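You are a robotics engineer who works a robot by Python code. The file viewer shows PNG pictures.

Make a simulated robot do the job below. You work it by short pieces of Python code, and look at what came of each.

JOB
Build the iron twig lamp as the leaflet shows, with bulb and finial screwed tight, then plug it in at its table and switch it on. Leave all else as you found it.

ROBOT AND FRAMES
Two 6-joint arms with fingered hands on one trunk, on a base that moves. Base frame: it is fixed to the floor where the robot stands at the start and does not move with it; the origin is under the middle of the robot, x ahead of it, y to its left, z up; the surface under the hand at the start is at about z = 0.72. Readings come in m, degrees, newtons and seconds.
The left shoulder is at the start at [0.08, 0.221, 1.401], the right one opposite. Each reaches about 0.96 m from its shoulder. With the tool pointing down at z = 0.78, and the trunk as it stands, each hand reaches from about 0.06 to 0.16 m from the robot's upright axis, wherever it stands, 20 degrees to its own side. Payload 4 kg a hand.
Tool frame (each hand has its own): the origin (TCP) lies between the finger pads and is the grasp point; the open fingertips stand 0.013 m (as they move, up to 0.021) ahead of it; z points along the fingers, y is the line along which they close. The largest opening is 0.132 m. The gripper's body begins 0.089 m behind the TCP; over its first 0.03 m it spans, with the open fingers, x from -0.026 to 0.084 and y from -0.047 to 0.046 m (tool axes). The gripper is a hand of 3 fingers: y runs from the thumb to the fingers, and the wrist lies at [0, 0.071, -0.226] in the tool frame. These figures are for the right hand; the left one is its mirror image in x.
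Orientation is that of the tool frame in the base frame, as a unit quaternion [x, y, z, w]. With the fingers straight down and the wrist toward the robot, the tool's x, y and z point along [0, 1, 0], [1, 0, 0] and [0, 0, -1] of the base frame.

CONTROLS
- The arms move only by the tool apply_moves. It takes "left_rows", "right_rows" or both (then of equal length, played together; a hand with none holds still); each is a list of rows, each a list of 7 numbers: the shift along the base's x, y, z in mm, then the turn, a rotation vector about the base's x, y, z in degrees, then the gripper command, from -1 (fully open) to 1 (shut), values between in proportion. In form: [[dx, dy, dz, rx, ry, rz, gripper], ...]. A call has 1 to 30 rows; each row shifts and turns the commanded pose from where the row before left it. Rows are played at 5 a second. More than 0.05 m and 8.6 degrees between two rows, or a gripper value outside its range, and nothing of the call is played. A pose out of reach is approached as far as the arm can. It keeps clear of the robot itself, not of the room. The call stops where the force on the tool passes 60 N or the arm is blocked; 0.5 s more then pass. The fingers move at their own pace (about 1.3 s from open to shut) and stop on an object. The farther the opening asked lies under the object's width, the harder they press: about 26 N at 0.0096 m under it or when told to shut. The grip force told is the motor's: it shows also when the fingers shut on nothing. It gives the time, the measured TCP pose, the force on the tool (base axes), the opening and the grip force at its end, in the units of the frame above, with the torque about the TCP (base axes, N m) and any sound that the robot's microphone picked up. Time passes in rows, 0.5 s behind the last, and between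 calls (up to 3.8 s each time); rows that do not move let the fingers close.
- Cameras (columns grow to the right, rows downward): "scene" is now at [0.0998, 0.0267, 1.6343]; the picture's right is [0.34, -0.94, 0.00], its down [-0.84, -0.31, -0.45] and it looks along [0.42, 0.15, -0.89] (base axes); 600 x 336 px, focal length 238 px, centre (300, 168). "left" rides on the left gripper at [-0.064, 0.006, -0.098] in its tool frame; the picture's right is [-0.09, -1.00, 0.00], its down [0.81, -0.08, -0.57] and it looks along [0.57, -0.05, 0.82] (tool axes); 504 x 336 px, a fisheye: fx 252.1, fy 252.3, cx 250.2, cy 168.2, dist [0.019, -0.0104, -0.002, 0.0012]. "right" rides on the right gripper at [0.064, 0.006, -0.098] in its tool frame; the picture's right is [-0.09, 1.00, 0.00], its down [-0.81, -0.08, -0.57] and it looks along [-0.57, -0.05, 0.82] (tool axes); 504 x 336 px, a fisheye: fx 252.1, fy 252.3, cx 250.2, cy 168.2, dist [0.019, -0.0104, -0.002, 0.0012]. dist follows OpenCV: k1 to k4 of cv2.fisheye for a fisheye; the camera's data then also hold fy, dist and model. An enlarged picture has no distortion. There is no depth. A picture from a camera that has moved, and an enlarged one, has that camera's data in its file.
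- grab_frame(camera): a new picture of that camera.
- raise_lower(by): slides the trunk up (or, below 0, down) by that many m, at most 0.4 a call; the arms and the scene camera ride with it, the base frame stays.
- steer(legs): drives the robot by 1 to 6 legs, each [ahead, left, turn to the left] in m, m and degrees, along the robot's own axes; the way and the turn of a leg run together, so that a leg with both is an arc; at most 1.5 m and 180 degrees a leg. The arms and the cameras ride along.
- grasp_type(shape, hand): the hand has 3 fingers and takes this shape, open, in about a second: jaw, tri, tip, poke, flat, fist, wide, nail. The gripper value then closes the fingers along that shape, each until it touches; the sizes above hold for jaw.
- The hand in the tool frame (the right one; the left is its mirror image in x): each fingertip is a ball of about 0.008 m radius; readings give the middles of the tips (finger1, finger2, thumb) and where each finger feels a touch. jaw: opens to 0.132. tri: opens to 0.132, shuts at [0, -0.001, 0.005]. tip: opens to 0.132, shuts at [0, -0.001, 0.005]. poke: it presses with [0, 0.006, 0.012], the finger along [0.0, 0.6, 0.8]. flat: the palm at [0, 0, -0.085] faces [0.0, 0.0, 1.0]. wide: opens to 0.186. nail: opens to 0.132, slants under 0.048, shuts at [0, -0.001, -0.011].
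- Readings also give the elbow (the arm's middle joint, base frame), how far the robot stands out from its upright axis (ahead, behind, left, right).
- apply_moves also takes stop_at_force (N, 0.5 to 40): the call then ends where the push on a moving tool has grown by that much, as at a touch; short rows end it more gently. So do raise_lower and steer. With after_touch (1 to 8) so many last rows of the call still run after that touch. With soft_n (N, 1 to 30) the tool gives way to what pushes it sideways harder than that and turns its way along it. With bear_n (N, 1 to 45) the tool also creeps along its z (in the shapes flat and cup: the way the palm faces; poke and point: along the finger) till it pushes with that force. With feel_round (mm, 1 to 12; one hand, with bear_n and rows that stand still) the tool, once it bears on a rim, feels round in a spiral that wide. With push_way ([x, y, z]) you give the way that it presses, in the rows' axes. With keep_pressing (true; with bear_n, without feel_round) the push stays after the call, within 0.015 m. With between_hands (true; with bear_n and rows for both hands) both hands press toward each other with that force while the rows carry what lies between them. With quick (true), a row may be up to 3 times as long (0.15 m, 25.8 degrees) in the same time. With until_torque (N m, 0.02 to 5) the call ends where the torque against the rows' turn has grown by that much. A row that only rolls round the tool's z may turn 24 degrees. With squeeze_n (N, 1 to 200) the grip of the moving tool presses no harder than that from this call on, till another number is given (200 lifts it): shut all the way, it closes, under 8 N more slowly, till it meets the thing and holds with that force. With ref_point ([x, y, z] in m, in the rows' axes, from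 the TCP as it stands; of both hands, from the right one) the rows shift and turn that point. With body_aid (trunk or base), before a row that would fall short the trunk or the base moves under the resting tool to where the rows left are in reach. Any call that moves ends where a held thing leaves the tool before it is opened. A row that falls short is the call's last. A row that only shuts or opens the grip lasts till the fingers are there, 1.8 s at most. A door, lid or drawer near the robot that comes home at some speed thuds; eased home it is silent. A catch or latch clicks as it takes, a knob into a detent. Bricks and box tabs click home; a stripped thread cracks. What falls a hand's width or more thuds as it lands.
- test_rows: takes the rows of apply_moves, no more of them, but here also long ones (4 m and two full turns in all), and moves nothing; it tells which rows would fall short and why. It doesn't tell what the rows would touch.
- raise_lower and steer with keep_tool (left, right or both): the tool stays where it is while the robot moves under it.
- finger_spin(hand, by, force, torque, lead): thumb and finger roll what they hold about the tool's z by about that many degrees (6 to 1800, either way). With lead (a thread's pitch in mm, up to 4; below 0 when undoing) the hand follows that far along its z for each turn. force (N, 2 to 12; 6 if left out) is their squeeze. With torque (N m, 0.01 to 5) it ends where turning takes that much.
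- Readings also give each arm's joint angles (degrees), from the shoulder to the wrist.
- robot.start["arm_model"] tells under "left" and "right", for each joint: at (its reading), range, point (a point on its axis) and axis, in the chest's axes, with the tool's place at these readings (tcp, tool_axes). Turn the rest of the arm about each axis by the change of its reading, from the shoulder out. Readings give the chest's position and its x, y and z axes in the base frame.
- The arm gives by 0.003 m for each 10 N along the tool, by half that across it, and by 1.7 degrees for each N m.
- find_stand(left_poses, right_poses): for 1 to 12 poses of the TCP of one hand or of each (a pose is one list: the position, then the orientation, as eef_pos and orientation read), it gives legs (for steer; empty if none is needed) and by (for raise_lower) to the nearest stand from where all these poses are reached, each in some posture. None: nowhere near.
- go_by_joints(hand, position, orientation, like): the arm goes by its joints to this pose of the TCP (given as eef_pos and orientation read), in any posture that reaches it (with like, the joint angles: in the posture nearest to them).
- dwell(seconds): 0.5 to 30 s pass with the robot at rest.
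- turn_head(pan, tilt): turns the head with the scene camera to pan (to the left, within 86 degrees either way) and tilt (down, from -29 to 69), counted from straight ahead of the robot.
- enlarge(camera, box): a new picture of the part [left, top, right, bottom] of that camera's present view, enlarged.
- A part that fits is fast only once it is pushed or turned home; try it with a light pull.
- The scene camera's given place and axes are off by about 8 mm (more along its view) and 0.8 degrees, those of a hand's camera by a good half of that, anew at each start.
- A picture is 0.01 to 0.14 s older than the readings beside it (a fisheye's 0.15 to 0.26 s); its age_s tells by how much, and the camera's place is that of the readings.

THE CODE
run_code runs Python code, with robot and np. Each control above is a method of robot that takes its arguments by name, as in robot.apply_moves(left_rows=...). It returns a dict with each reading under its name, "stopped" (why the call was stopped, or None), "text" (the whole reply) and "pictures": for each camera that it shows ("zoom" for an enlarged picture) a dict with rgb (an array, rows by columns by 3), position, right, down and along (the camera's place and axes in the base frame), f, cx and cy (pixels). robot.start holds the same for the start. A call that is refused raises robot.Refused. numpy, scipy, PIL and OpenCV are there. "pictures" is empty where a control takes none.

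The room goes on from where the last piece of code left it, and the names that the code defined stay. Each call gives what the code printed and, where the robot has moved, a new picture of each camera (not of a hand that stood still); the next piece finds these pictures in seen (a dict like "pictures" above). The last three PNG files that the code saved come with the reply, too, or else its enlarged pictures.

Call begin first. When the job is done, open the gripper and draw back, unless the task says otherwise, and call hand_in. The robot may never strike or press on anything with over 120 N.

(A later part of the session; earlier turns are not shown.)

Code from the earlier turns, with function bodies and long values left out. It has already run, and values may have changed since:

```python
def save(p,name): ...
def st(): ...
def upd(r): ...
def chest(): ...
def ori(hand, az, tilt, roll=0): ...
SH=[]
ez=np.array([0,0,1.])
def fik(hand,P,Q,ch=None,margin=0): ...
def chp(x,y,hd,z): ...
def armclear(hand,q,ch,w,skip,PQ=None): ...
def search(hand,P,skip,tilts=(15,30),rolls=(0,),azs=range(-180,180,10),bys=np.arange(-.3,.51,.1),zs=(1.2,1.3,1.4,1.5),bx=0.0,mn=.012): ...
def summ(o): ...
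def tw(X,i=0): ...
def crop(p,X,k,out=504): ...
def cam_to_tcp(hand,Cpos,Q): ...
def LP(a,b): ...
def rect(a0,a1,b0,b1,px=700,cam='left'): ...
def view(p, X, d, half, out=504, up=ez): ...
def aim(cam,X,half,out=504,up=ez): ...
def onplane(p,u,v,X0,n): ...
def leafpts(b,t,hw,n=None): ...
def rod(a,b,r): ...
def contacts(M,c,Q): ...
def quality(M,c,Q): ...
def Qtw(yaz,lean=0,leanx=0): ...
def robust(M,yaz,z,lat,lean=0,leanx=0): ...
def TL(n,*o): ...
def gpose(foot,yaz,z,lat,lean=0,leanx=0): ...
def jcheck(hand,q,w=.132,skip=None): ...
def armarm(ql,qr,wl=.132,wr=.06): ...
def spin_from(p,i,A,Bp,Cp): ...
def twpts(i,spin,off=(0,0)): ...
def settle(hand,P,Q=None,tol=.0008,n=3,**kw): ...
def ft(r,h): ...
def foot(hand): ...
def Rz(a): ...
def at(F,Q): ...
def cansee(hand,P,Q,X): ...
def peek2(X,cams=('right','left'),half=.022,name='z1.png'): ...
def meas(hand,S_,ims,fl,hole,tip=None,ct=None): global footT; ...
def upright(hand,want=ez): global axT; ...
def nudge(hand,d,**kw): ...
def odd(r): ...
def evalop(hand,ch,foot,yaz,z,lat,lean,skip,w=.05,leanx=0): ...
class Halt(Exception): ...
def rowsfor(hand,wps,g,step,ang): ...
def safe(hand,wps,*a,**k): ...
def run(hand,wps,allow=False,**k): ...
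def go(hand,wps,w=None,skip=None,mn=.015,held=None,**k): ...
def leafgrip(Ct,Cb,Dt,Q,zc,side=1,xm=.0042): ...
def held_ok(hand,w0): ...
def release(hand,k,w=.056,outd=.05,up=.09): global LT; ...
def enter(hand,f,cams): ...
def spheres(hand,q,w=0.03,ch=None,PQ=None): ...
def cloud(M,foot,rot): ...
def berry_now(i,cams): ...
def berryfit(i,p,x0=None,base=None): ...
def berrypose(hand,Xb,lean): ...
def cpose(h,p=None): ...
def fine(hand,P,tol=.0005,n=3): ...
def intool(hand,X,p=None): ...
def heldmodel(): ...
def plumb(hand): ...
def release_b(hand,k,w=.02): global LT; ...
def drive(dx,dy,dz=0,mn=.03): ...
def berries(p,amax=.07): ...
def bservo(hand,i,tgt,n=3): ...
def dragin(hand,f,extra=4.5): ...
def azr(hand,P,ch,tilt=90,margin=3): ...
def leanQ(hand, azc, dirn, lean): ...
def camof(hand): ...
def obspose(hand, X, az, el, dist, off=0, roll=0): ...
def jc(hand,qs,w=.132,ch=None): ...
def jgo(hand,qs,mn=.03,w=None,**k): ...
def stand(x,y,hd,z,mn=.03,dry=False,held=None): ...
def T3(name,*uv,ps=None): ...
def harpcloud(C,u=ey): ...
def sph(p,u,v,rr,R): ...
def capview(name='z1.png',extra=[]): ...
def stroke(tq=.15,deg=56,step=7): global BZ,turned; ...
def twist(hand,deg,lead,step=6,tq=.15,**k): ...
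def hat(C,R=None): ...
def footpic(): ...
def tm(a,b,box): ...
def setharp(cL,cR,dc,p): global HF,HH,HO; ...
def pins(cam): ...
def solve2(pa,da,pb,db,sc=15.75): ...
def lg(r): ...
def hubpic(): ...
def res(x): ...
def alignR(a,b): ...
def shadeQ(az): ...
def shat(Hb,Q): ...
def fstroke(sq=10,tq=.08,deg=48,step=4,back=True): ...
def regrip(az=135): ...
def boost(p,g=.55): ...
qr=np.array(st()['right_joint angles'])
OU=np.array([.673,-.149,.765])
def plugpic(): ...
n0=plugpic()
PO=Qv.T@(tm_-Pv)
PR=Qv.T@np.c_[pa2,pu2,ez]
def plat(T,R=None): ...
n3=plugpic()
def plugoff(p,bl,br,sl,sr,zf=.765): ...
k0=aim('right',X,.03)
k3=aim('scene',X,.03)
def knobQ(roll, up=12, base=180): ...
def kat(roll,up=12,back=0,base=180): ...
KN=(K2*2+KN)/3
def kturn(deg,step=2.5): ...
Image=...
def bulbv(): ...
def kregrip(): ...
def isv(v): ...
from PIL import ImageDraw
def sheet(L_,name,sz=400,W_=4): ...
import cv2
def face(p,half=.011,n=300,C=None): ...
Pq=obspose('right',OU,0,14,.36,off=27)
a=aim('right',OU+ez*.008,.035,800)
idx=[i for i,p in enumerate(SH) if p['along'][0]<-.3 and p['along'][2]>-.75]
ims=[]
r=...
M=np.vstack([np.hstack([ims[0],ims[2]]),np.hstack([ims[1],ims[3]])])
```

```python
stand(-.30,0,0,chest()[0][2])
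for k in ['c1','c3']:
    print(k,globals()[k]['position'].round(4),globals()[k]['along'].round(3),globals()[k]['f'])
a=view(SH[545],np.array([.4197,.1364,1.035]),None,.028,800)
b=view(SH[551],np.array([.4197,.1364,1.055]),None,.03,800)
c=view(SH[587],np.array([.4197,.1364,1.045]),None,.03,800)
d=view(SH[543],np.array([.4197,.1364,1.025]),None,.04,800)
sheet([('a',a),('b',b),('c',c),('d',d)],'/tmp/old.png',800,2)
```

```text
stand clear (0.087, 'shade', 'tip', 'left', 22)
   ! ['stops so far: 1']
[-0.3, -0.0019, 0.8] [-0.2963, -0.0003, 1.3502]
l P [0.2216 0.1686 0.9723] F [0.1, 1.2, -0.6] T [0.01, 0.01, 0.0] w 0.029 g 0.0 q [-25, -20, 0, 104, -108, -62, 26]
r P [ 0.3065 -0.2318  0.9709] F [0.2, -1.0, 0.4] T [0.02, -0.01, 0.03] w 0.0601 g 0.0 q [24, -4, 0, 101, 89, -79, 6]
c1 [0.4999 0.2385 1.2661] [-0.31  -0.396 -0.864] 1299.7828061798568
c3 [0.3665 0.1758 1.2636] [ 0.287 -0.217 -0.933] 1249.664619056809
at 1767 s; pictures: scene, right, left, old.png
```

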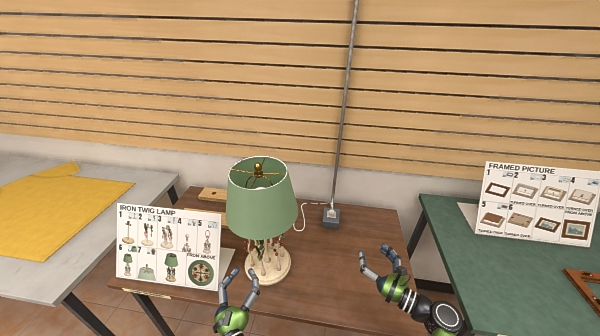

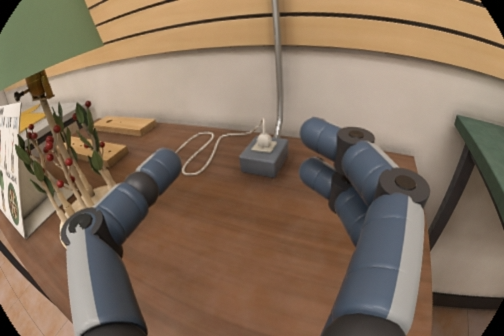

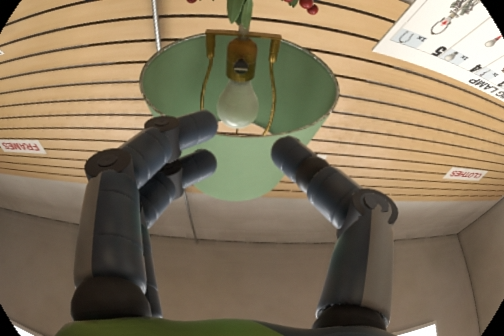

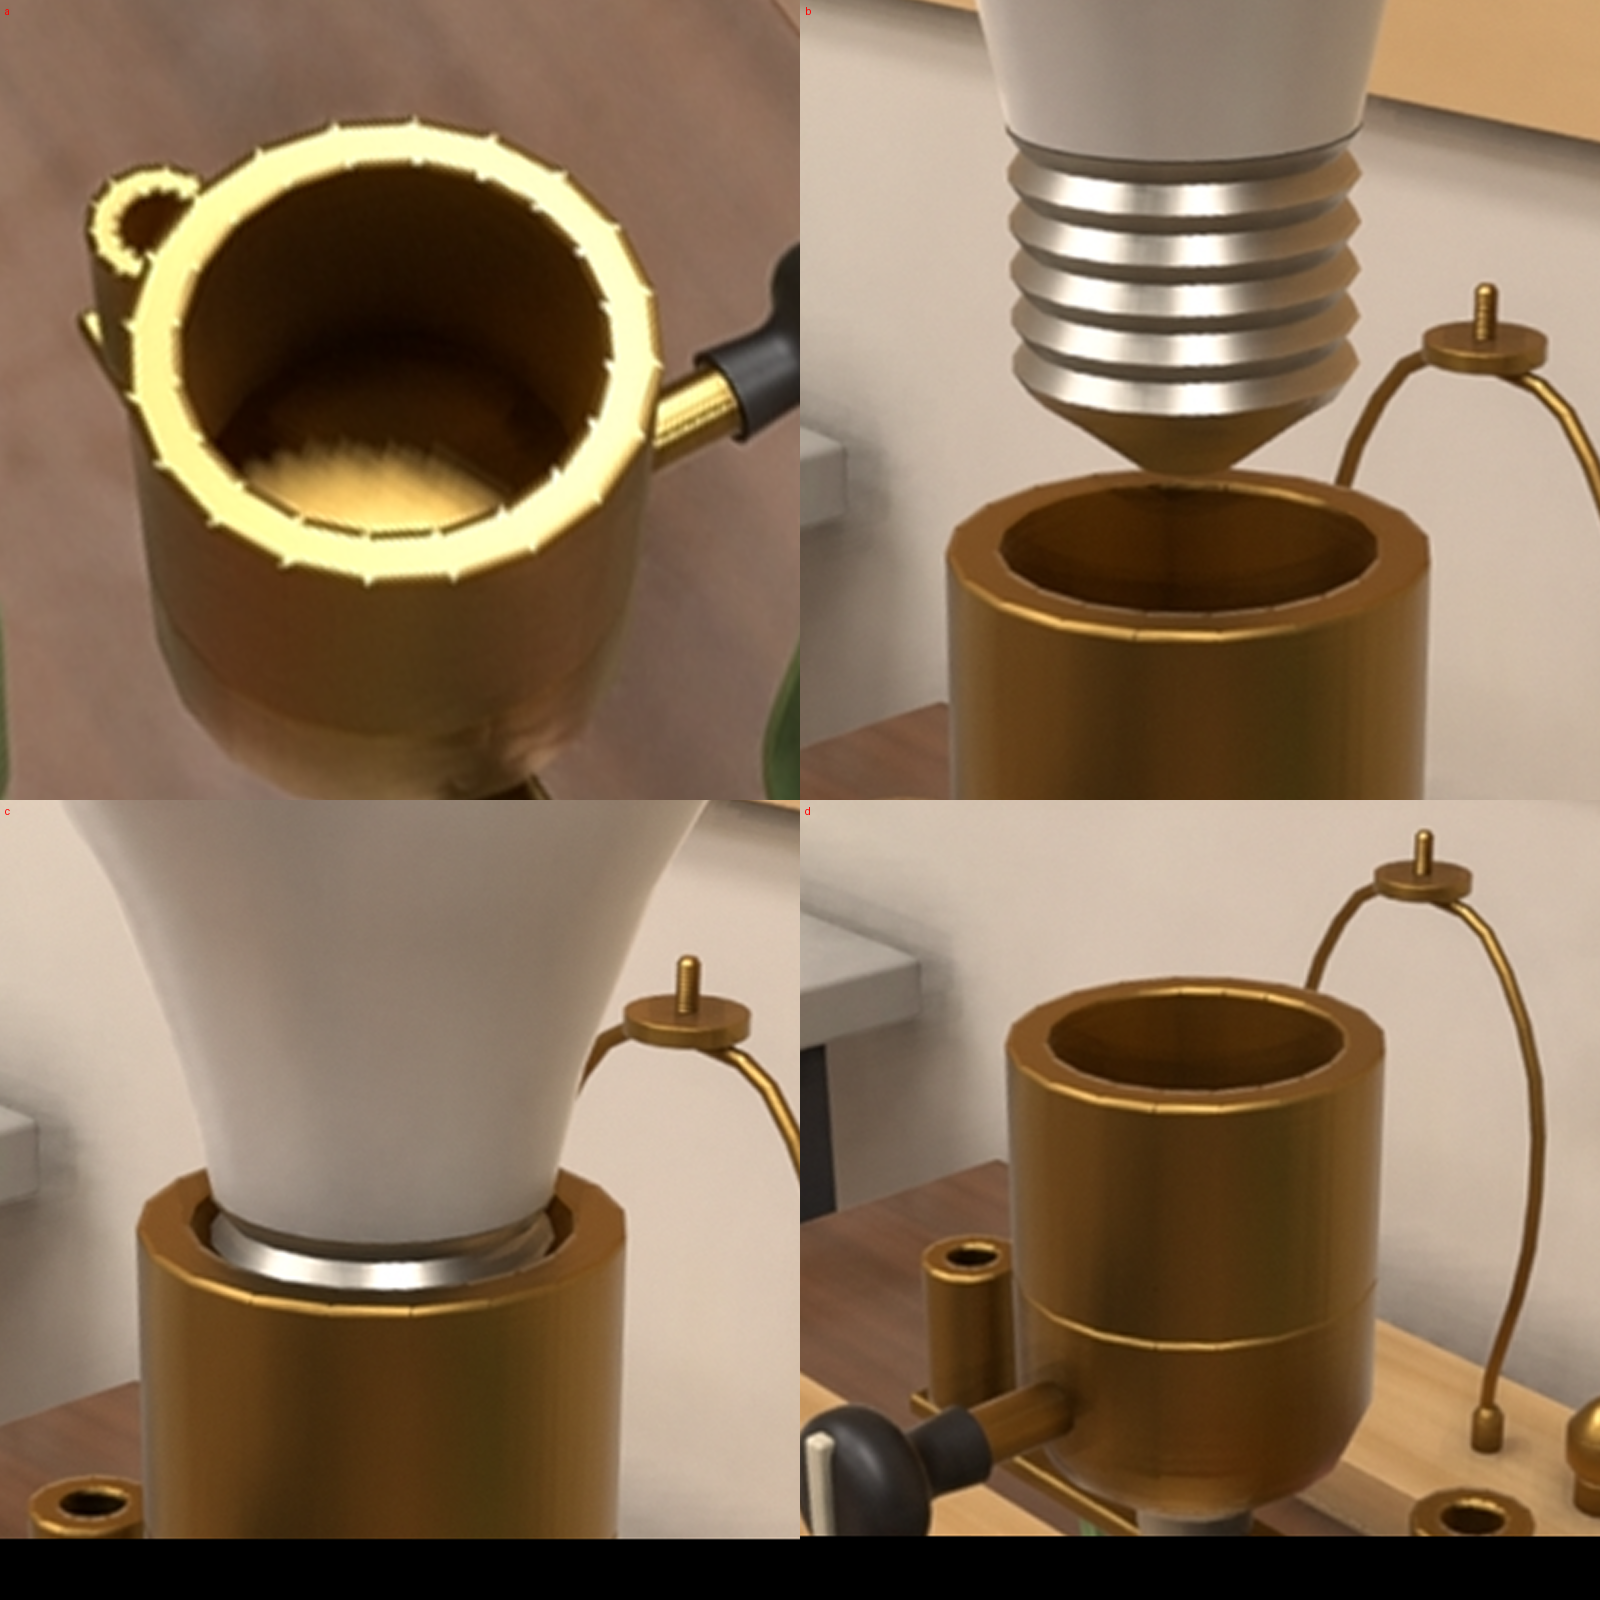

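```python
rows_=[]
for i in [569,575,581,587,595]:
    v=view(SH[i],np.array([.4197,.1364,1.043]),None,.02,1400)['rgb'][520:1000]
    v=np.clip((v.astype(float)-30)*1.4,0,255).astype('u1')
    im=Image.fromarray(v);ImageDraw.Draw(im).text((5,5),str(i),fill=(255,0,0));rows_.append(np.array(im)[::1][60:400])
Image.fromarray(np.vstack(rows_)).save('/tmp/old.png')
sheet([(i,SH[i]) for i in [573,579,585,591]],'/tmp/old2.png',800,2)
```

```text
at 1767 s; pictures: old.png, old2.png
```

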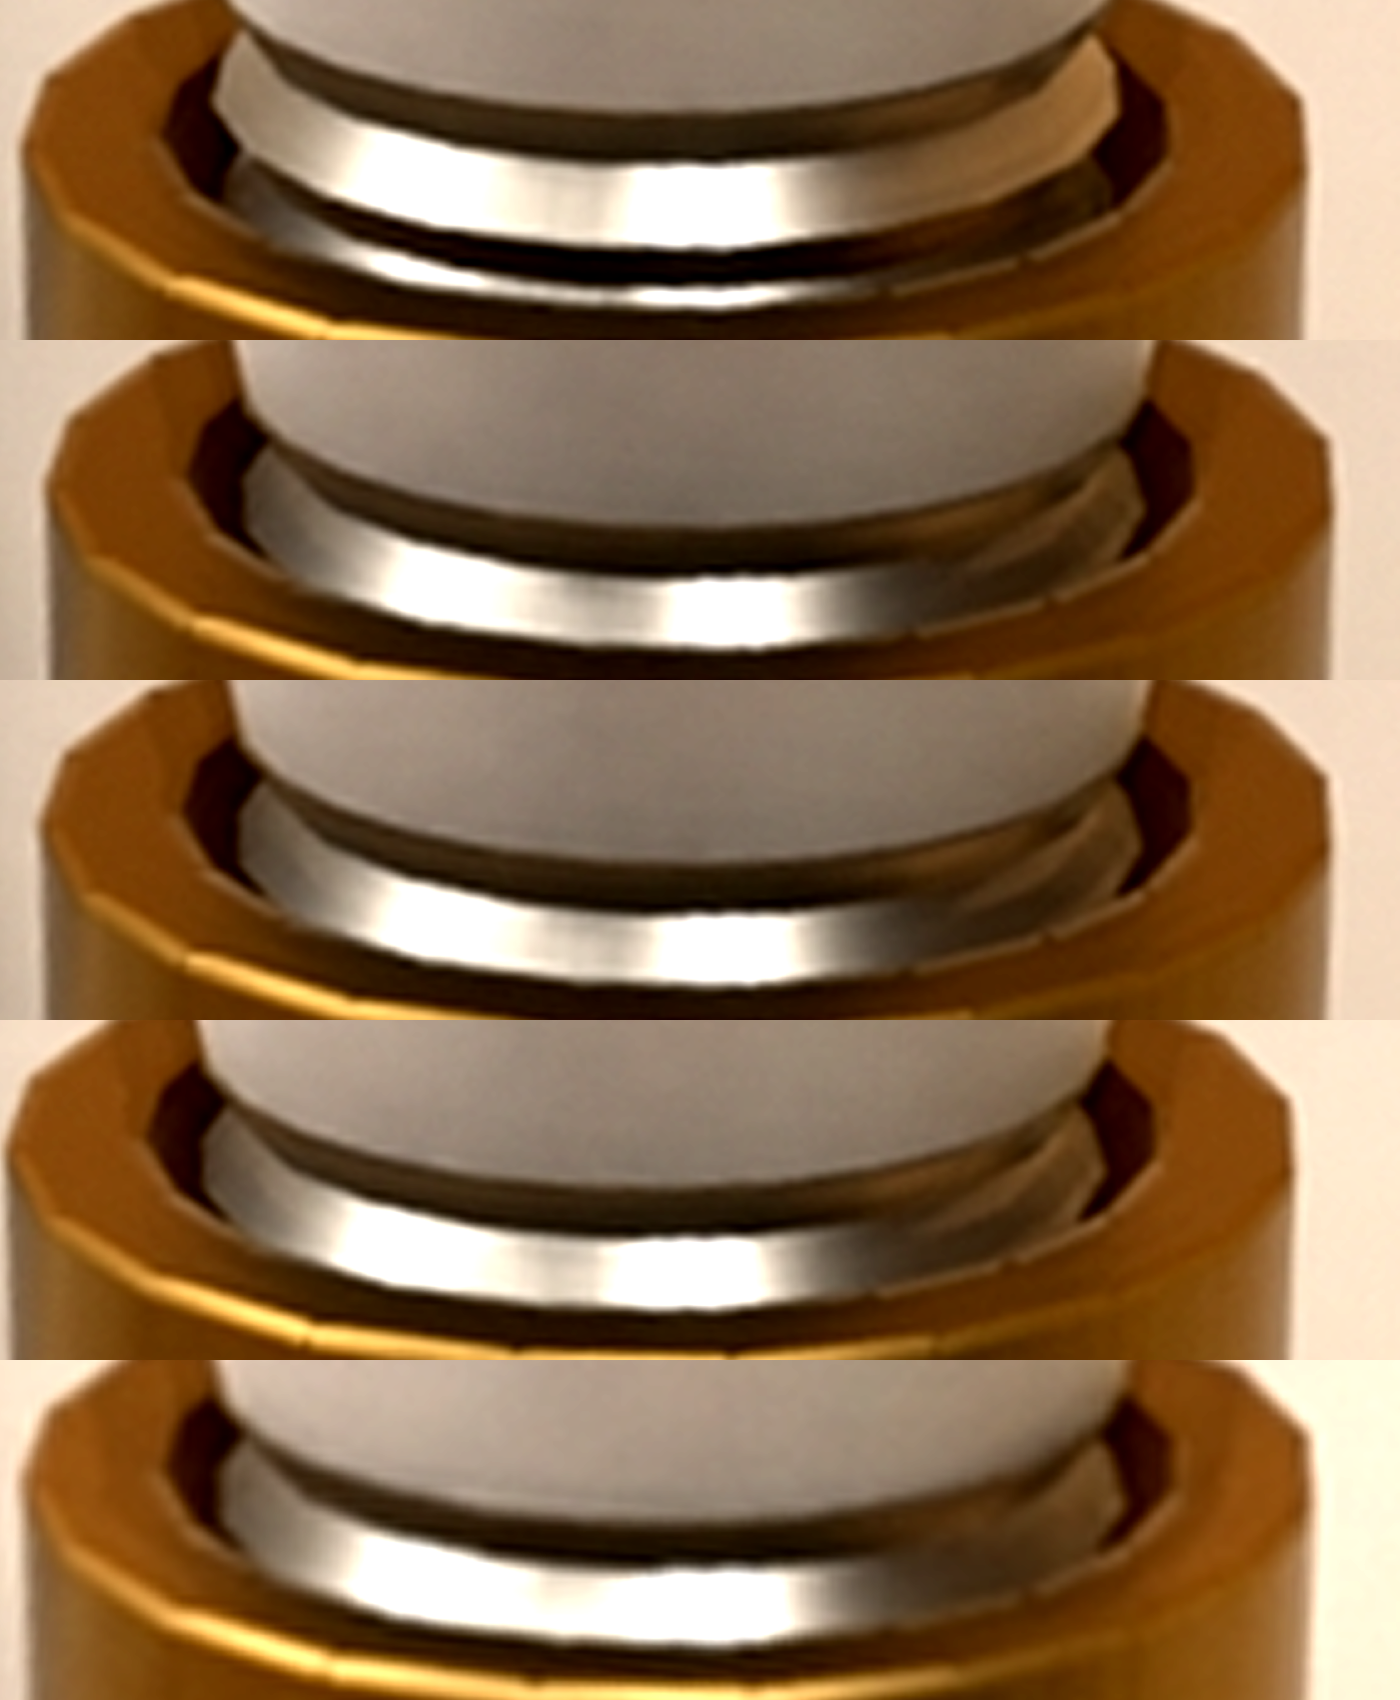

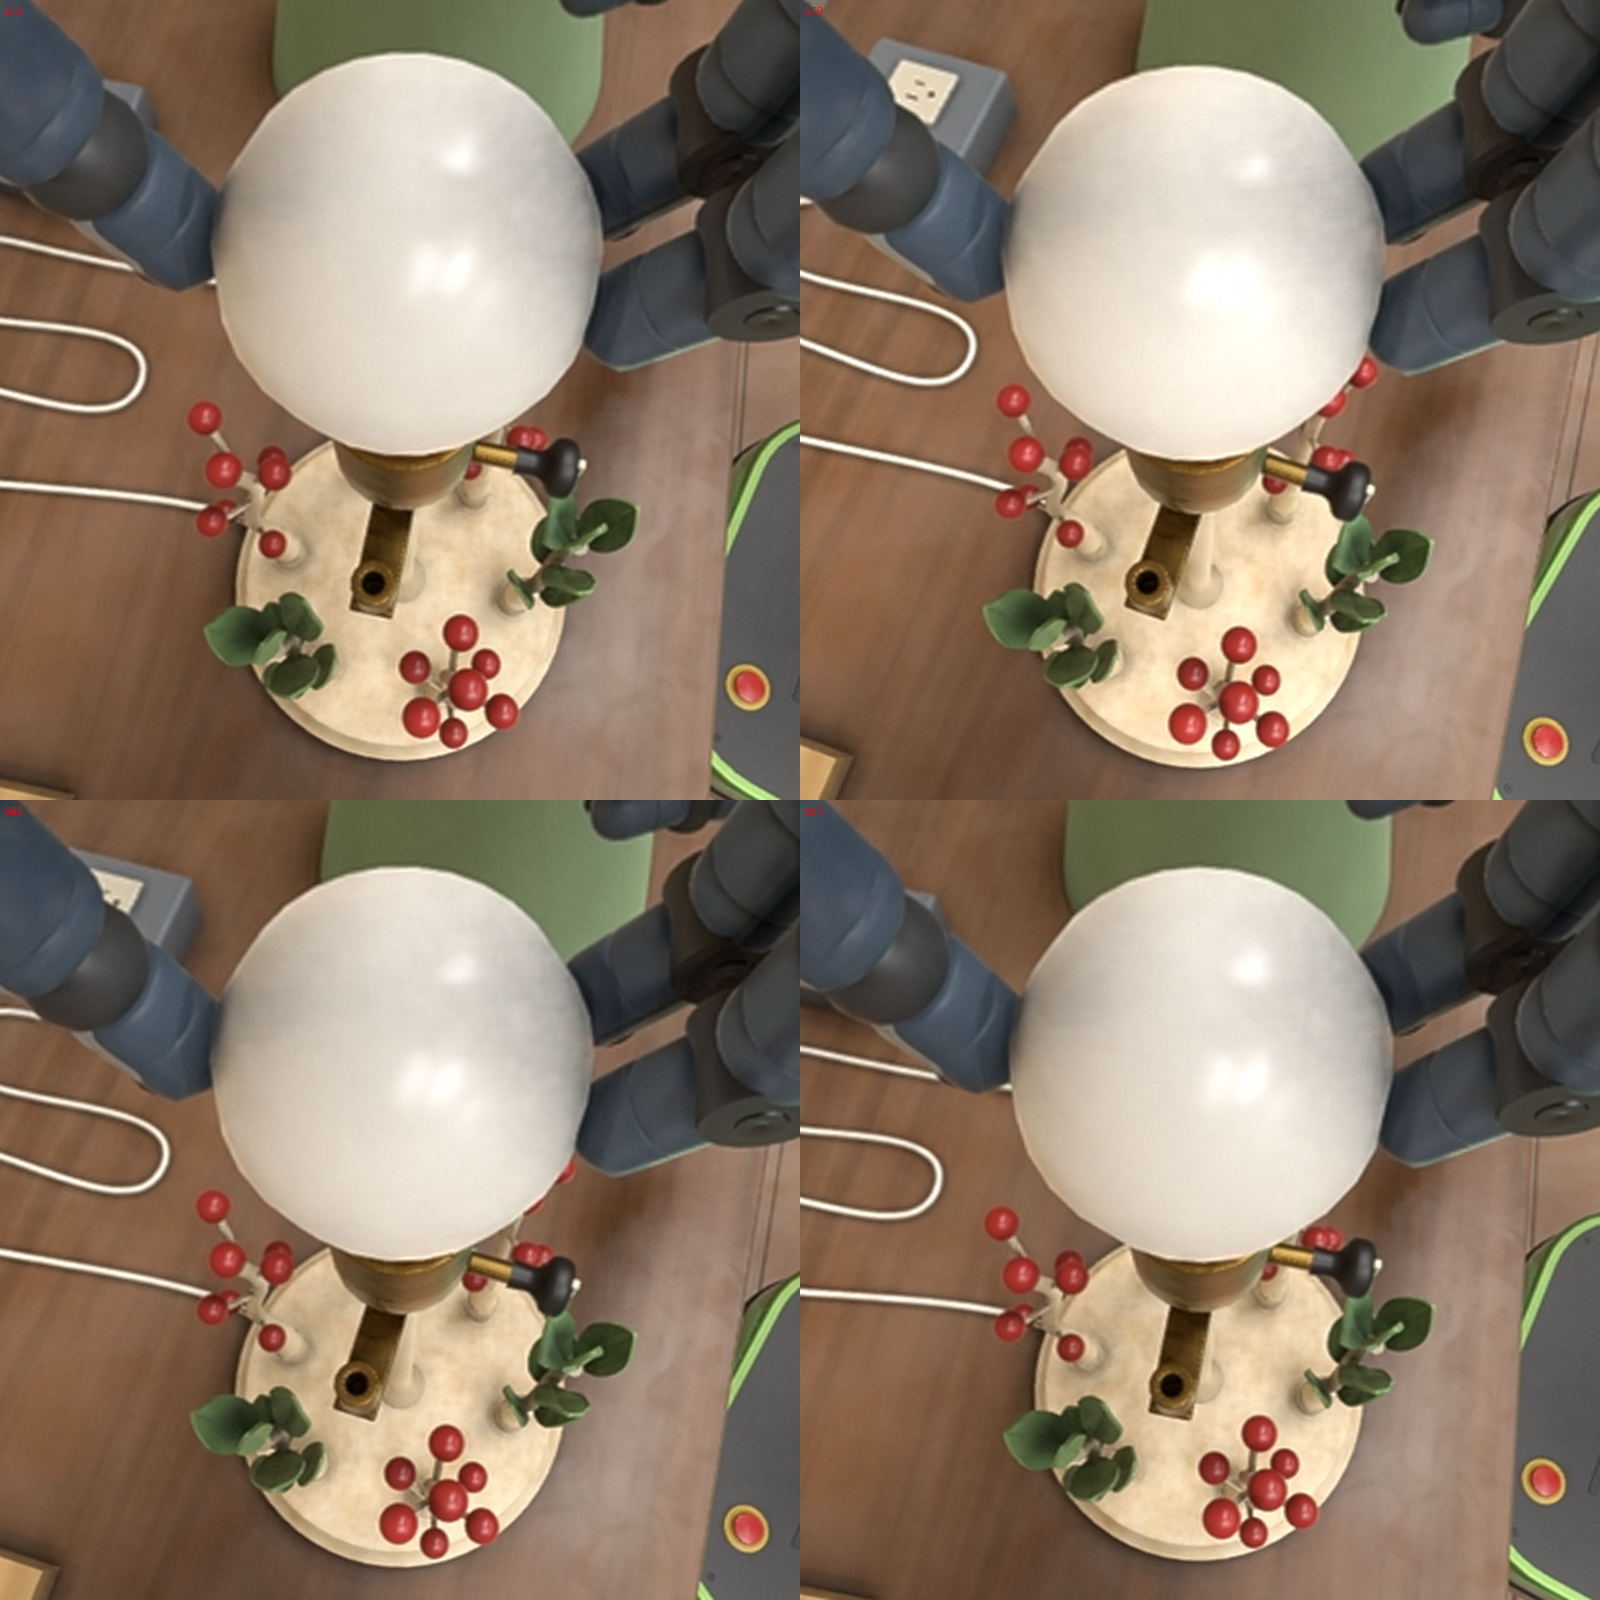

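```python
A_=view(SH[979],KN+np.array([.006,0,.004]),None,.02,500)['rgb'];B_=view(SH[989],KN+np.array([.006,0,.004]),None,.02,500)['rgb']
C_=view(SH[981],KN+np.array([.006,0,.004]),None,.02,500)['rgb'];D_=view(SH[991],KN+np.array([.006,0,.004]),None,.02,500)['rgb']
def rat(a,b):
    a=cv2.GaussianBlur(a.astype('f4'),(0,0),3)+3;b=cv2.GaussianBlur(b.astype('f4'),(0,0),3)+3
    q=b/a;m=np.median(q[(a.sum(2)>150)&(b.sum(2)>150)],0);print(m)
    return np.clip(128+400*np.log(q/m),0,255).astype('u1')
Image.fromarray(np.vstack([np.hstack([A_,B_,rat(A_,B_)]),np.hstack([C_,D_,rat(C_,D_)])])).save('/tmp/old.png')
```

```text
[0.8608 0.866  0.8659]
[0.8653 0.8653 0.8623]
at 1767 s; pictures: old.png
```

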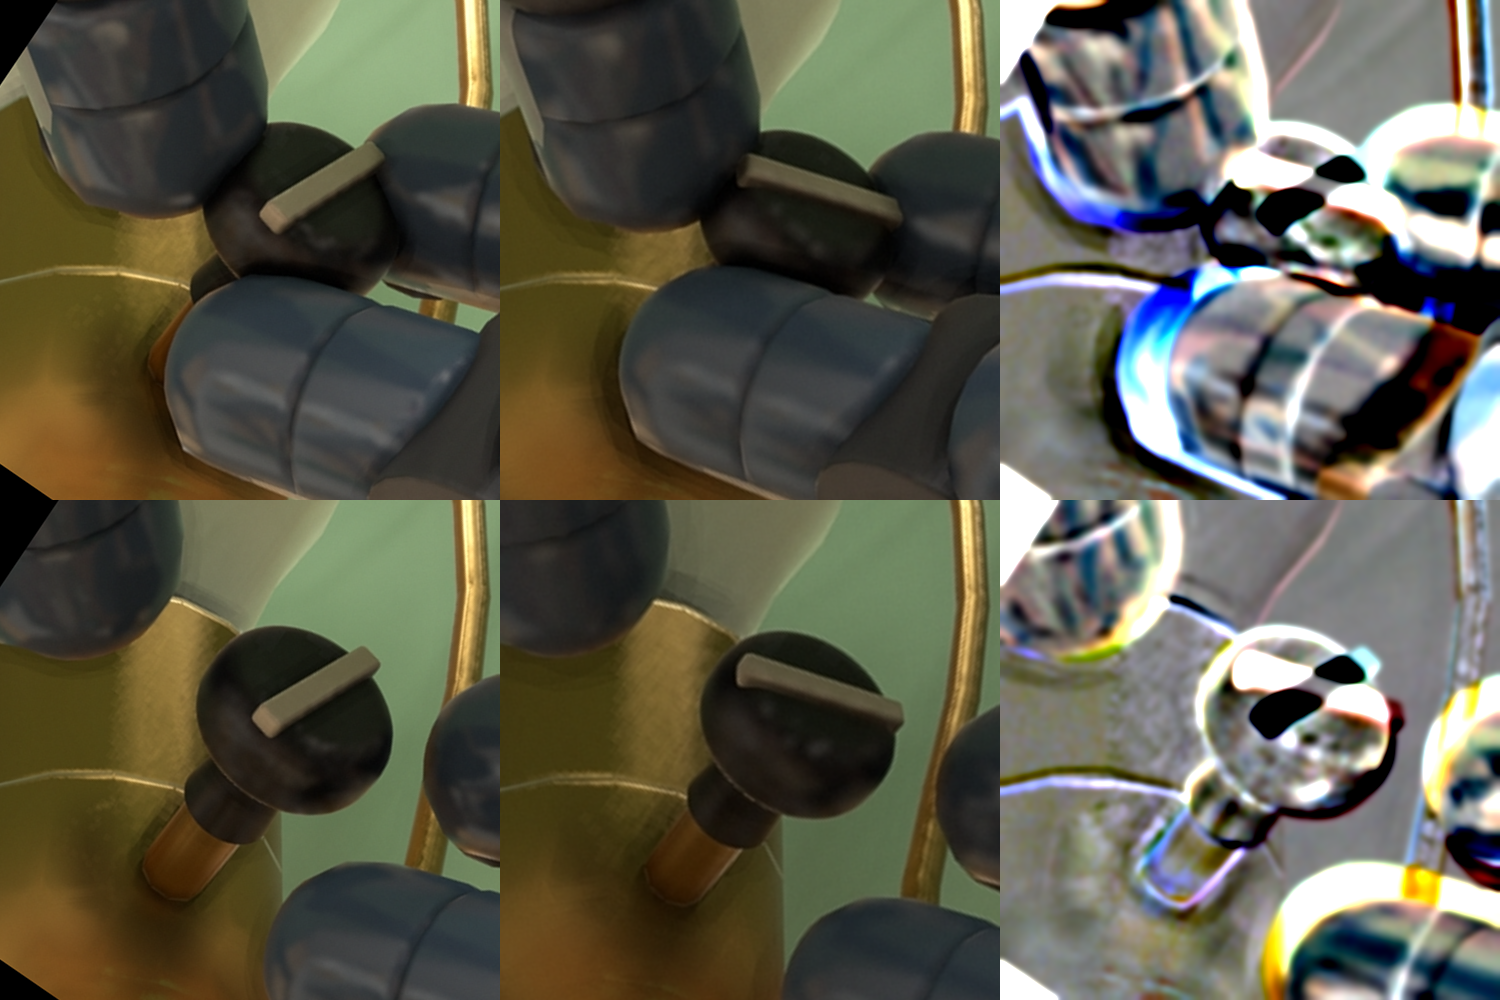

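```python
print(k0['id'],k3['id'],n3['id'])
for i in range(n0['id']-2,k3['id']+8):
    p=SH[i];P_,Q_=p['tool']['right']
    print(i,p['cam'],P_.round(4),Q_[:,2].round(2),Q_[:,0].round(2))
print(PO,PR,OU,plat(OU))
print(st()['right_shape'],st()['right_joint angles'],'qr',qr)
ids_=[i for i in range(n3['id'],k3['id']+6) if SH[i]['cam']=='right'][-12:]
sheet([(i,SH[i]) for i in ids_],'/tmp/old.png',400,4)
```

```text
944 950 908
903 right [ 0.5198 -0.0474  0.7369] [-0.08  0.02 -1.  ] [ 0.99 -0.14 -0.08]
904 right [ 0.5198 -0.0474  0.7369] [-0.08  0.02 -1.  ] [ 0.99 -0.14 -0.08]
905 right [ 0.5198 -0.0475  0.737 ] [-0.08  0.02 -1.  ] [ 0.99 -0.14 -0.08]
906 right [ 0.5208 -0.0453  0.752 ] [-0.08  0.02 -1.  ] [ 0.99 -0.14 -0.08]
907 right [ 0.5352 -0.0593  0.8008] [-0.08  0.02 -1.  ] [ 0.99 -0.14 -0.08]
908 right [ 0.6659 -0.147   0.8073] [ 0.99 -0.12 -0.09] [ 0.09 -0.    1.  ]
909 right [ 0.6659 -0.147   0.8073] [ 0.99 -0.12 -0.09] [ 0.09 -0.    1.  ]
910 right [ 0.6659 -0.147   0.8073] [ 0.99 -0.12 -0.09] [ 0.09 -0.    1.  ]
911 scene [ 0.6659 -0.147   0.8073] [ 0.99 -0.12 -0.09] [ 0.09 -0.    1.  ]
912 scene [ 0.6659 -0.147   0.8073] [ 0.99 -0.12 -0.09] [ 0.09 -0.    1.  ]
913 right [ 0.6652 -0.1482  0.8033] [ 0.99 -0.12 -0.09] [ 0.09 -0.    1.  ]
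914 right [ 0.6652 -0.1482  0.8033] [ 0.99 -0.12 -0.09] [ 0.09 -0.    1.  ]
915 scene [ 0.6652 -0.1482  0.8033] [ 0.99 -0.12 -0.09] [ 0.09 -0.    1.  ]
916 scene [ 0.6652 -0.1482  0.8033] [ 0.99 -0.12 -0.09] [ 0.09 -0.    1.  ]
917 right [ 0.6658 -0.1481  0.7946] [ 0.99 -0.12 -0.09] [ 0.09 -0.    1.  ]
918 right [ 0.6658 -0.1481  0.7946] [ 0.99 -0.12 -0.09] [ 0.09 -0.    1.  ]
919 scene [ 0.6658 -0.1481  0.7946] [ 0.99 -0.12 -0.09] [ 0.09 -0.    1.  ]
920 scene [ 0.6658 -0.1481  0.7946] [ 0.99 -0.12 -0.09] [ 0.09 -0.    1.  ]
921 right [ 0.6644 -0.1487  0.7874] [ 0.99 -0.12 -0.09] [ 0.09 -0.    1.  ]
922 right [ 0.6644 -0.1487  0.7874] [ 0.99 -0.12 -0.09] [ 0.09 -0.    1.  ]
923 scene [ 0.6644 -0.1487  0.7874] [ 0.99 -0.12 -0.09] [ 0.09 -0.    1.  ]
924 scene [ 0.6644 -0.1487  0.7874] [ 0.99 -0.12 -0.09] [ 0.09 -0.    1.  ]
925 right [ 0.6656 -0.1486  0.7835] [ 0.99 -0.12 -0.09] [ 0.09 -0.01  1.  ]
926 right [ 0.6656 -0.1486  0.7835] [ 0.99 -0.12 -0.09] [ 0.09 -0.01  1.  ]
927 right [ 0.6657 -0.1492  0.7919] [ 0.99 -0.12 -0.09] [ 0.09 -0.01  1.  ]
928 right [ 0.6657 -0.1492  0.7919] [ 0.99 -0.12 -0.09] [ 0.09 -0.01  1.  ]
929 right [ 0.6673 -0.1478  0.7907] [ 0.99 -0.12 -0.08] [ 0.08 -0.01  1.  ]
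930 right [ 0.6673 -0.1478  0.7907] [ 0.99 -0.12 -0.08] [ 0.08 -0.01  1.  ]
931 right [ 0.6673 -0.1483  0.7895] [ 0.99 -0.12 -0.08] [ 0.08 -0.    1.  ]
932 right [ 0.6673 -0.1483  0.7895] [ 0.99 -0.12 -0.08] [ 0.08 -0.    1.  ]
933 right [ 0.6654 -0.1497  0.7887] [ 0.99 -0.12 -0.08] [ 0.08 -0.    1.  ]
934 right [ 0.6654 -0.1497  0.7887] [ 0.99 -0.12 -0.08] [ 0.08 -0.    1.  ]
935 right [ 0.6648 -0.1486  0.7916] [ 0.99 -0.12 -0.08] [ 0.08 -0.    1.  ]
936 right [ 0.6648 -0.1486  0.7916] [ 0.99 -0.12 -0.08] [ 0.08 -0.    1.  ]
937 right [ 0.6661 -0.1483  0.7917] [ 0.97 -0.21 -0.09] [ 0.09 -0.01  1.  ]
938 right [ 0.6661 -0.1483  0.7917] [ 0.97 -0.21 -0.09] [ 0.09 -0.01  1.  ]
939 right [ 0.6657 -0.1481  0.7895] [ 0.97 -0.21 -0.08] [ 0.08 -0.01  1.  ]
940 right [ 0.6657 -0.1481  0.7895] [ 0.97 -0.21 -0.08] [ 0.08 -0.01  1.  ]
941 scene [ 0.6657 -0.1481  0.7895] [ 0.97 -0.21 -0.08] [ 0.08 -0.01  1.  ]
942 scene [ 0.6657 -0.1481  0.7895] [ 0.97 -0.21 -0.08] [ 0.08 -0.01  1.  ]
943 right [ 0.6679 -0.1473  0.7892] [ 0.98 -0.21 -0.06] [ 0.06 -0.01  1.  ]
944 right [ 0.6679 -0.1473  0.7892] [ 0.98 -0.21 -0.06] [ 0.06 -0.01  1.  ]
945 right [ 0.6693 -0.1471  0.7892] [ 0.98 -0.21 -0.06] [ 0.06 -0.01  1.  ]
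946 right [ 0.6693 -0.1471  0.7892] [ 0.98 -0.21 -0.06] [ 0.06 -0.01  1.  ]
947 right [ 0.6158 -0.136   0.8028] [ 0.98 -0.21 -0.07] [ 0.07 -0.01  1.  ]
948 right [ 0.6158 -0.136   0.8028] [ 0.98 -0.21 -0.07] [ 0.07 -0.01  1.  ]
949 scene [ 0.6158 -0.136   0.8028] [ 0.98 -0.21 -0.07] [ 0.07 -0.01  1.  ]
950 scene [ 0.6158 -0.136   0.8028] [ 0.98 -0.21 -0.07] [ 0.07 -0.01  1.  ]
951 right [ 0.2761 -0.011   0.9988] [0.49 0.78 0.39] [-0.2  -0.33  0.92]
952 right [ 0.2761 -0.011   0.9988] [0.49 0.78 0.39] [-0.2  -0.33  0.92]
953 left [ 0.2761 -0.011   0.9988] [0.49 0.78 0.39] [-0.2  -0.33  0.92]
954 left [ 0.2761 -0.011   0.9988] [0.49 0.78 0.39] [-0.2  -0.33  0.92]
955 right [ 0.2761 -0.011   0.9988] [0.49 0.78 0.39] [-0.2  -0.33  0.92]
956 right [ 0.2761 -0.011   0.9988] [0.49 0.78 0.39] [-0.2  -0.33  0.92]
957 left [ 0.2761 -0.011   0.9988] [0.49 0.78 0.39] [-0.2  -0.33  0.92]
[-0.0293  0.0018  0.0104] [[ 0.9964  0.009  -0.0845]
 [ 0.0086 -0.9999 -0.006 ]
 [-0.0846  0.0052 -0.9964]] [ 0.673 -0.149  0.765] (array([ 0.6654, -0.146 ,  0.7951]), array([[ 0.085 , -0.1211,  0.989 ],
       [-0.0018, -0.9926, -0.1214],
       [ 0.9964,  0.0086, -0.0846]]))
jaw [24.3, -4.5, 0.0, 100.6, 88.9, -79.2, 6.2] qr [ 45.    7.    0.   86.7  74.7 -88.1  17.3]
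at 1767 s; pictures: old.png
```

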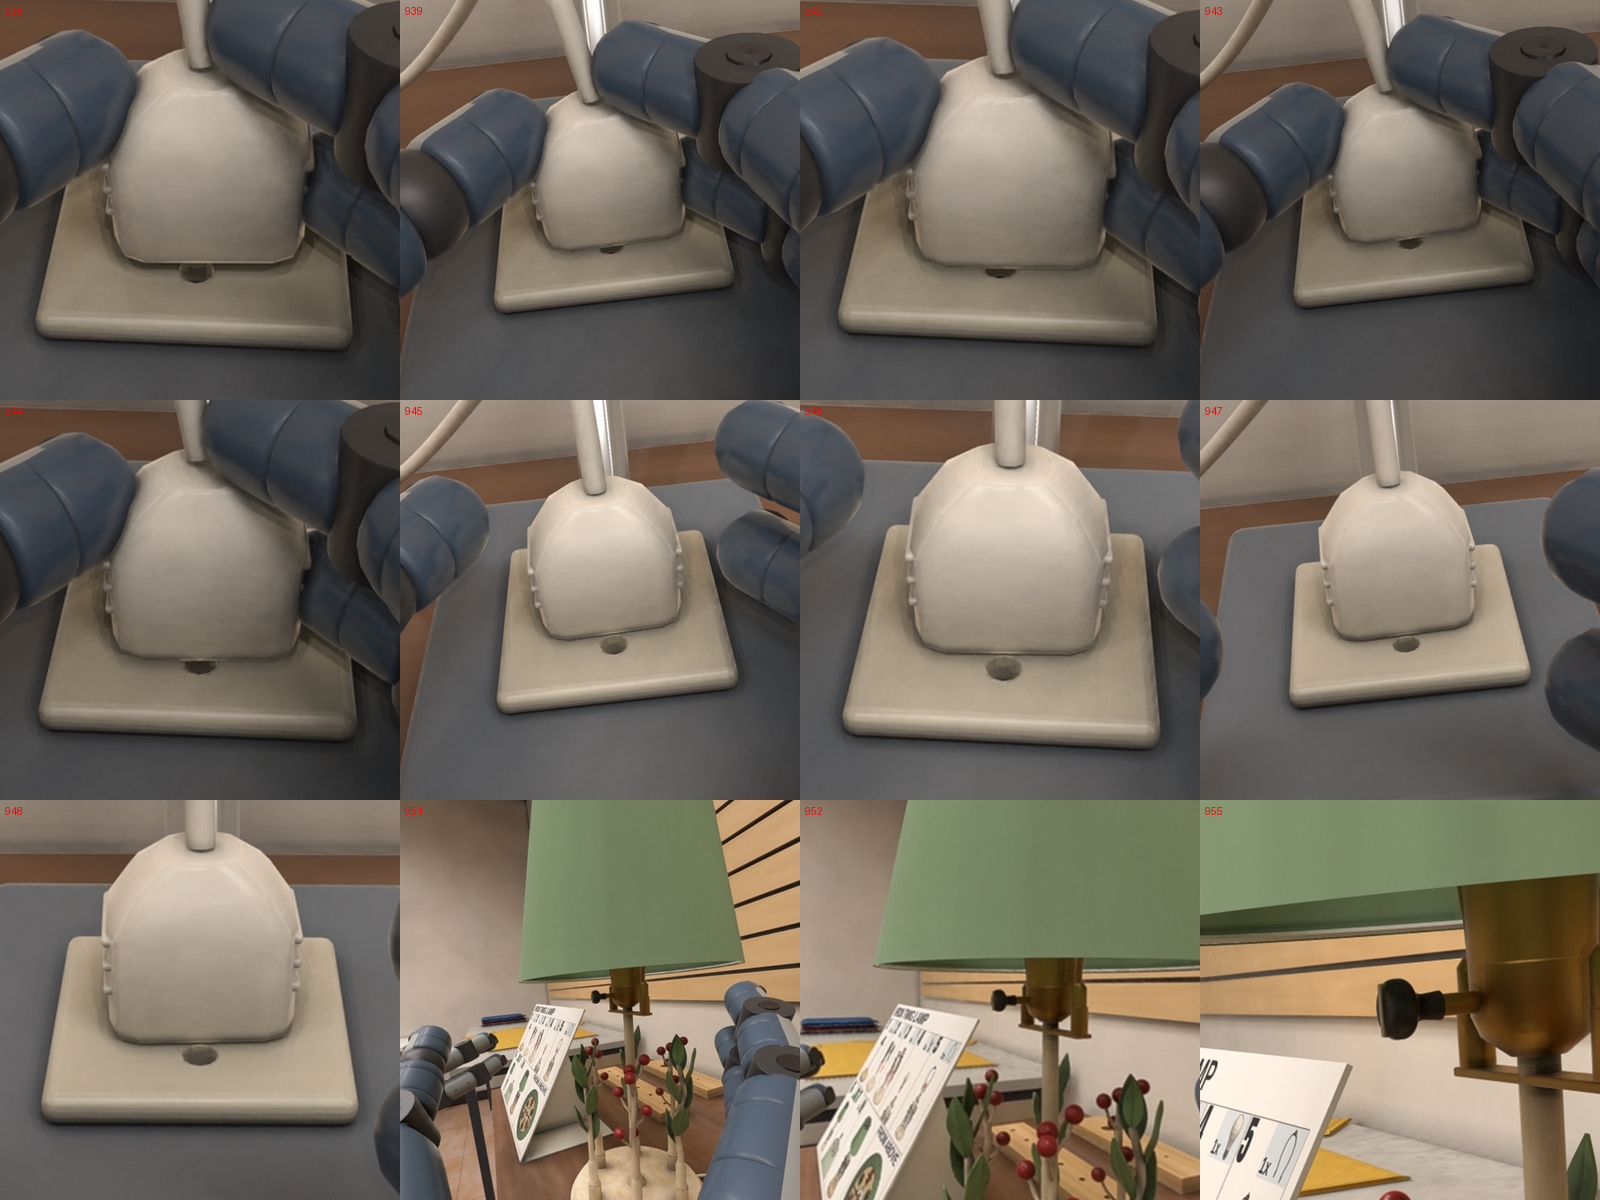

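```python
qp=np.array([75,-15,0,130,-75,-70,17.]);qm=np.array([15,-20,0,108,-100,-58,22.])
r=jgo('left',[qm,qp],stop_at_force=None) if False else jgo('left',[qm,qp]); odd(r)
Qpl=SH[946]['tool']['right'][1]
for x in [-.12,-.08,-.04]:
    for z in [1.35,1.28]:
        ch=chp(x,0,0,z)
        s=fik('right',np.array([.669,-.147,.789]),plat(OU)[1],ch,.5)
        print(x,z,[np.round(q).astype(int).tolist() for q in s])
print(stand(-.08,0,0,1.35,dry=True))
```

```text
min (0.083, 'shade', 'tip') 0 25 aa 0.237 end (0.184, 'table', 'elbow')
l P [-0.2909  0.6658  1.1383] F [-0.6, -0.1, -0.2] T [0.03, -0.04, -0.01] w 0.029 g 0.1 q [76, -15, 0, 130, -75, -69, 17]
  err mm [1.4 0.5 0.1] deg [ 0.05  0.26 -0.33]
   ! ['stops so far: 1']
-0.12 1.35 []
-0.12 1.28 [[-4, 20, 0, 53, -70, 31, 157], [-4, 20, 0, 53, 110, -31, -23]]
-0.08 1.35 [[-4, 20, 0, 40, -52, 37, 136], [-4, 20, 0, 40, 128, -37, -44]]
-0.08 1.28 [[-4, 12, 0, 64, -75, 30, 164], [-4, 12, 0, 64, 105, -30, -16]]
-0.04 1.35 [[-5, 11, 0, 53, -57, 35, 142], [-5, 11, 0, 53, 123, -35, -38]]
-0.04 1.28 [[-5, 6, 0, 73, -79, 29, 167], [-5, 6, 0, 73, 101, -29, -13]]
stand clear (0.165, 'table', 'elbow', 'right', 0)
0.165
at 1773 s; pictures: scene, left
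```

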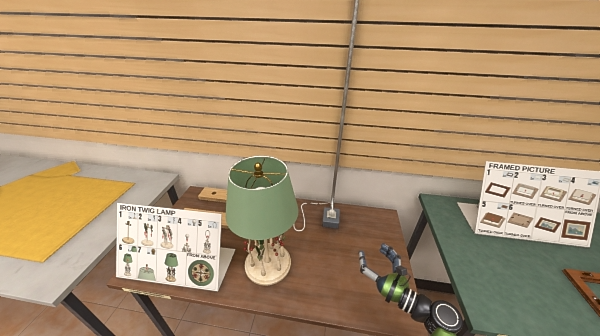

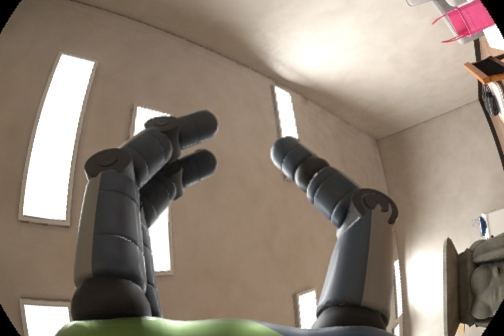

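```python
def odd(r):
    std=('clock','left_','right_','trunk travel','robot x','stands out','chest','head pan','right joints allow','left joints allow','stops so far')
    o=[l for l in r['text'].split('\n') if not l.startswith(std)]
    if o: print('   !',o)
stand(-.05,0,0,1.35)
upd(robot.turn_head(pan=0,tilt=50))
Qpl=ori('right',-7.3,5)
Pp=np.array([.669,-.1485,.789])
r=go('right',[(Pp-Qpl[:,2]*.07+ez*.03,Qpl),(Pp-Qpl[:,2]*.05,Qpl)],w=.06,skip=['plug'],mn=.008,stop_at_force=5); odd(r)
a=aim('right',OU+ez*.012,.035,700)
```

```text
stand clear (0.165, 'table', 'elbow', 'right', 0)
[-0.0459, 0.0016, 0.9] [-0.0462, 0.0008, 1.3502]
l P [-0.0428  0.6685  1.1373] F [-0.6, -0.3, -0.1] T [-0.01, -0.01, -0.03] w 0.029 g 0.0 q [76, -15, 0, 130, -75, -69, 17]
r P [ 0.5575 -0.2278  0.9715] F [0.1, 0.9, 0.2] T [-0.03, 0.02, 0.0] w 0.0601 g 0.1 q [24, -4, 0, 100, 89, -79, 6]
clear (0.005, 'outlet', 'tip', 1, 3, 3) arm-arm 0.229 end q [-5, 3, 0, 65, 122, -32, -35] held 
Traceback (most recent call last):
  File "code302", line 9, in <module>
    r=go('right',[(Pp-Qpl[:,2]*.07+ez*.03,Qpl),(Pp-Qpl[:,2]*.05,Qpl)],w=.06,skip=['plug'],mn=.008,stop_at_force=5); odd(r)
  File "code81", line 22, in go
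    if not safe(hand,wps,w or max(st()[hand+'_width'],.02),skip,mn,held): raise Halt('not safe')
                                                                          ^^^^^^^^^^^^^^^^^^^^^^
Halt: not safe
at 1777 s; pictures: scene, right, left
```

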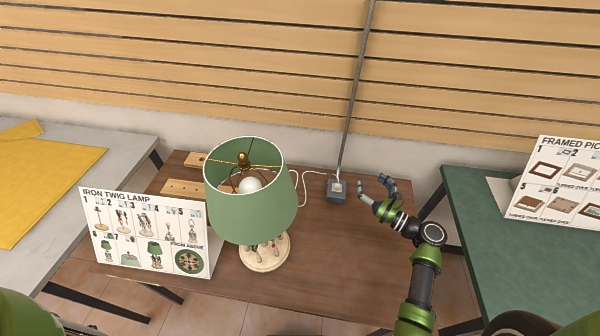

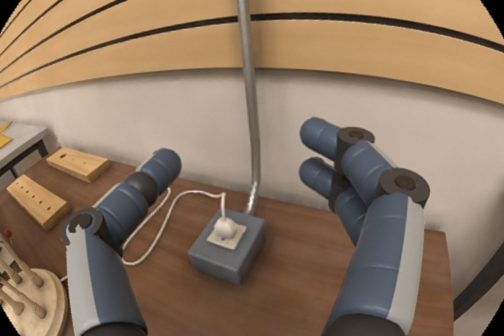

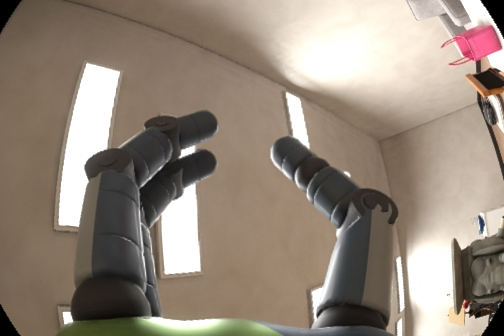

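```python
r=go('right',[(Pp-Qpl[:,2]*.07+ez*.03,Qpl),(Pp-Qpl[:,2]*.05+ez*.008,Qpl)],w=.06,skip=['plug'],mn=.008,stop_at_force=5); odd(r)
a=aim('right',OU+ez*.012,.035,700)
b=aim('scene',[.419,.138,1.14],.1,700)
sheet([('a',a),('b',b)],'/tmp/a.png',700,2)
```

```text
clear (0.013, 'outlet', 'tip', 1, 2, 2) arm-arm 0.229 end q [-5, 2, 0, 67, 119, -31, -32] held 
r P [ 0.618  -0.1423  0.8021] F [-1.0, 0.1, 0.7] T [0.02, 0.01, -0.01] w 0.0601 g 0.0 q [-4, 1, 0, 69, 118, -31, -31]
  err mm [-1.6 -0.1  0.7] deg [-0.   -0.13 -0.01]
at 1785 s; pictures: scene, right, a.png
```

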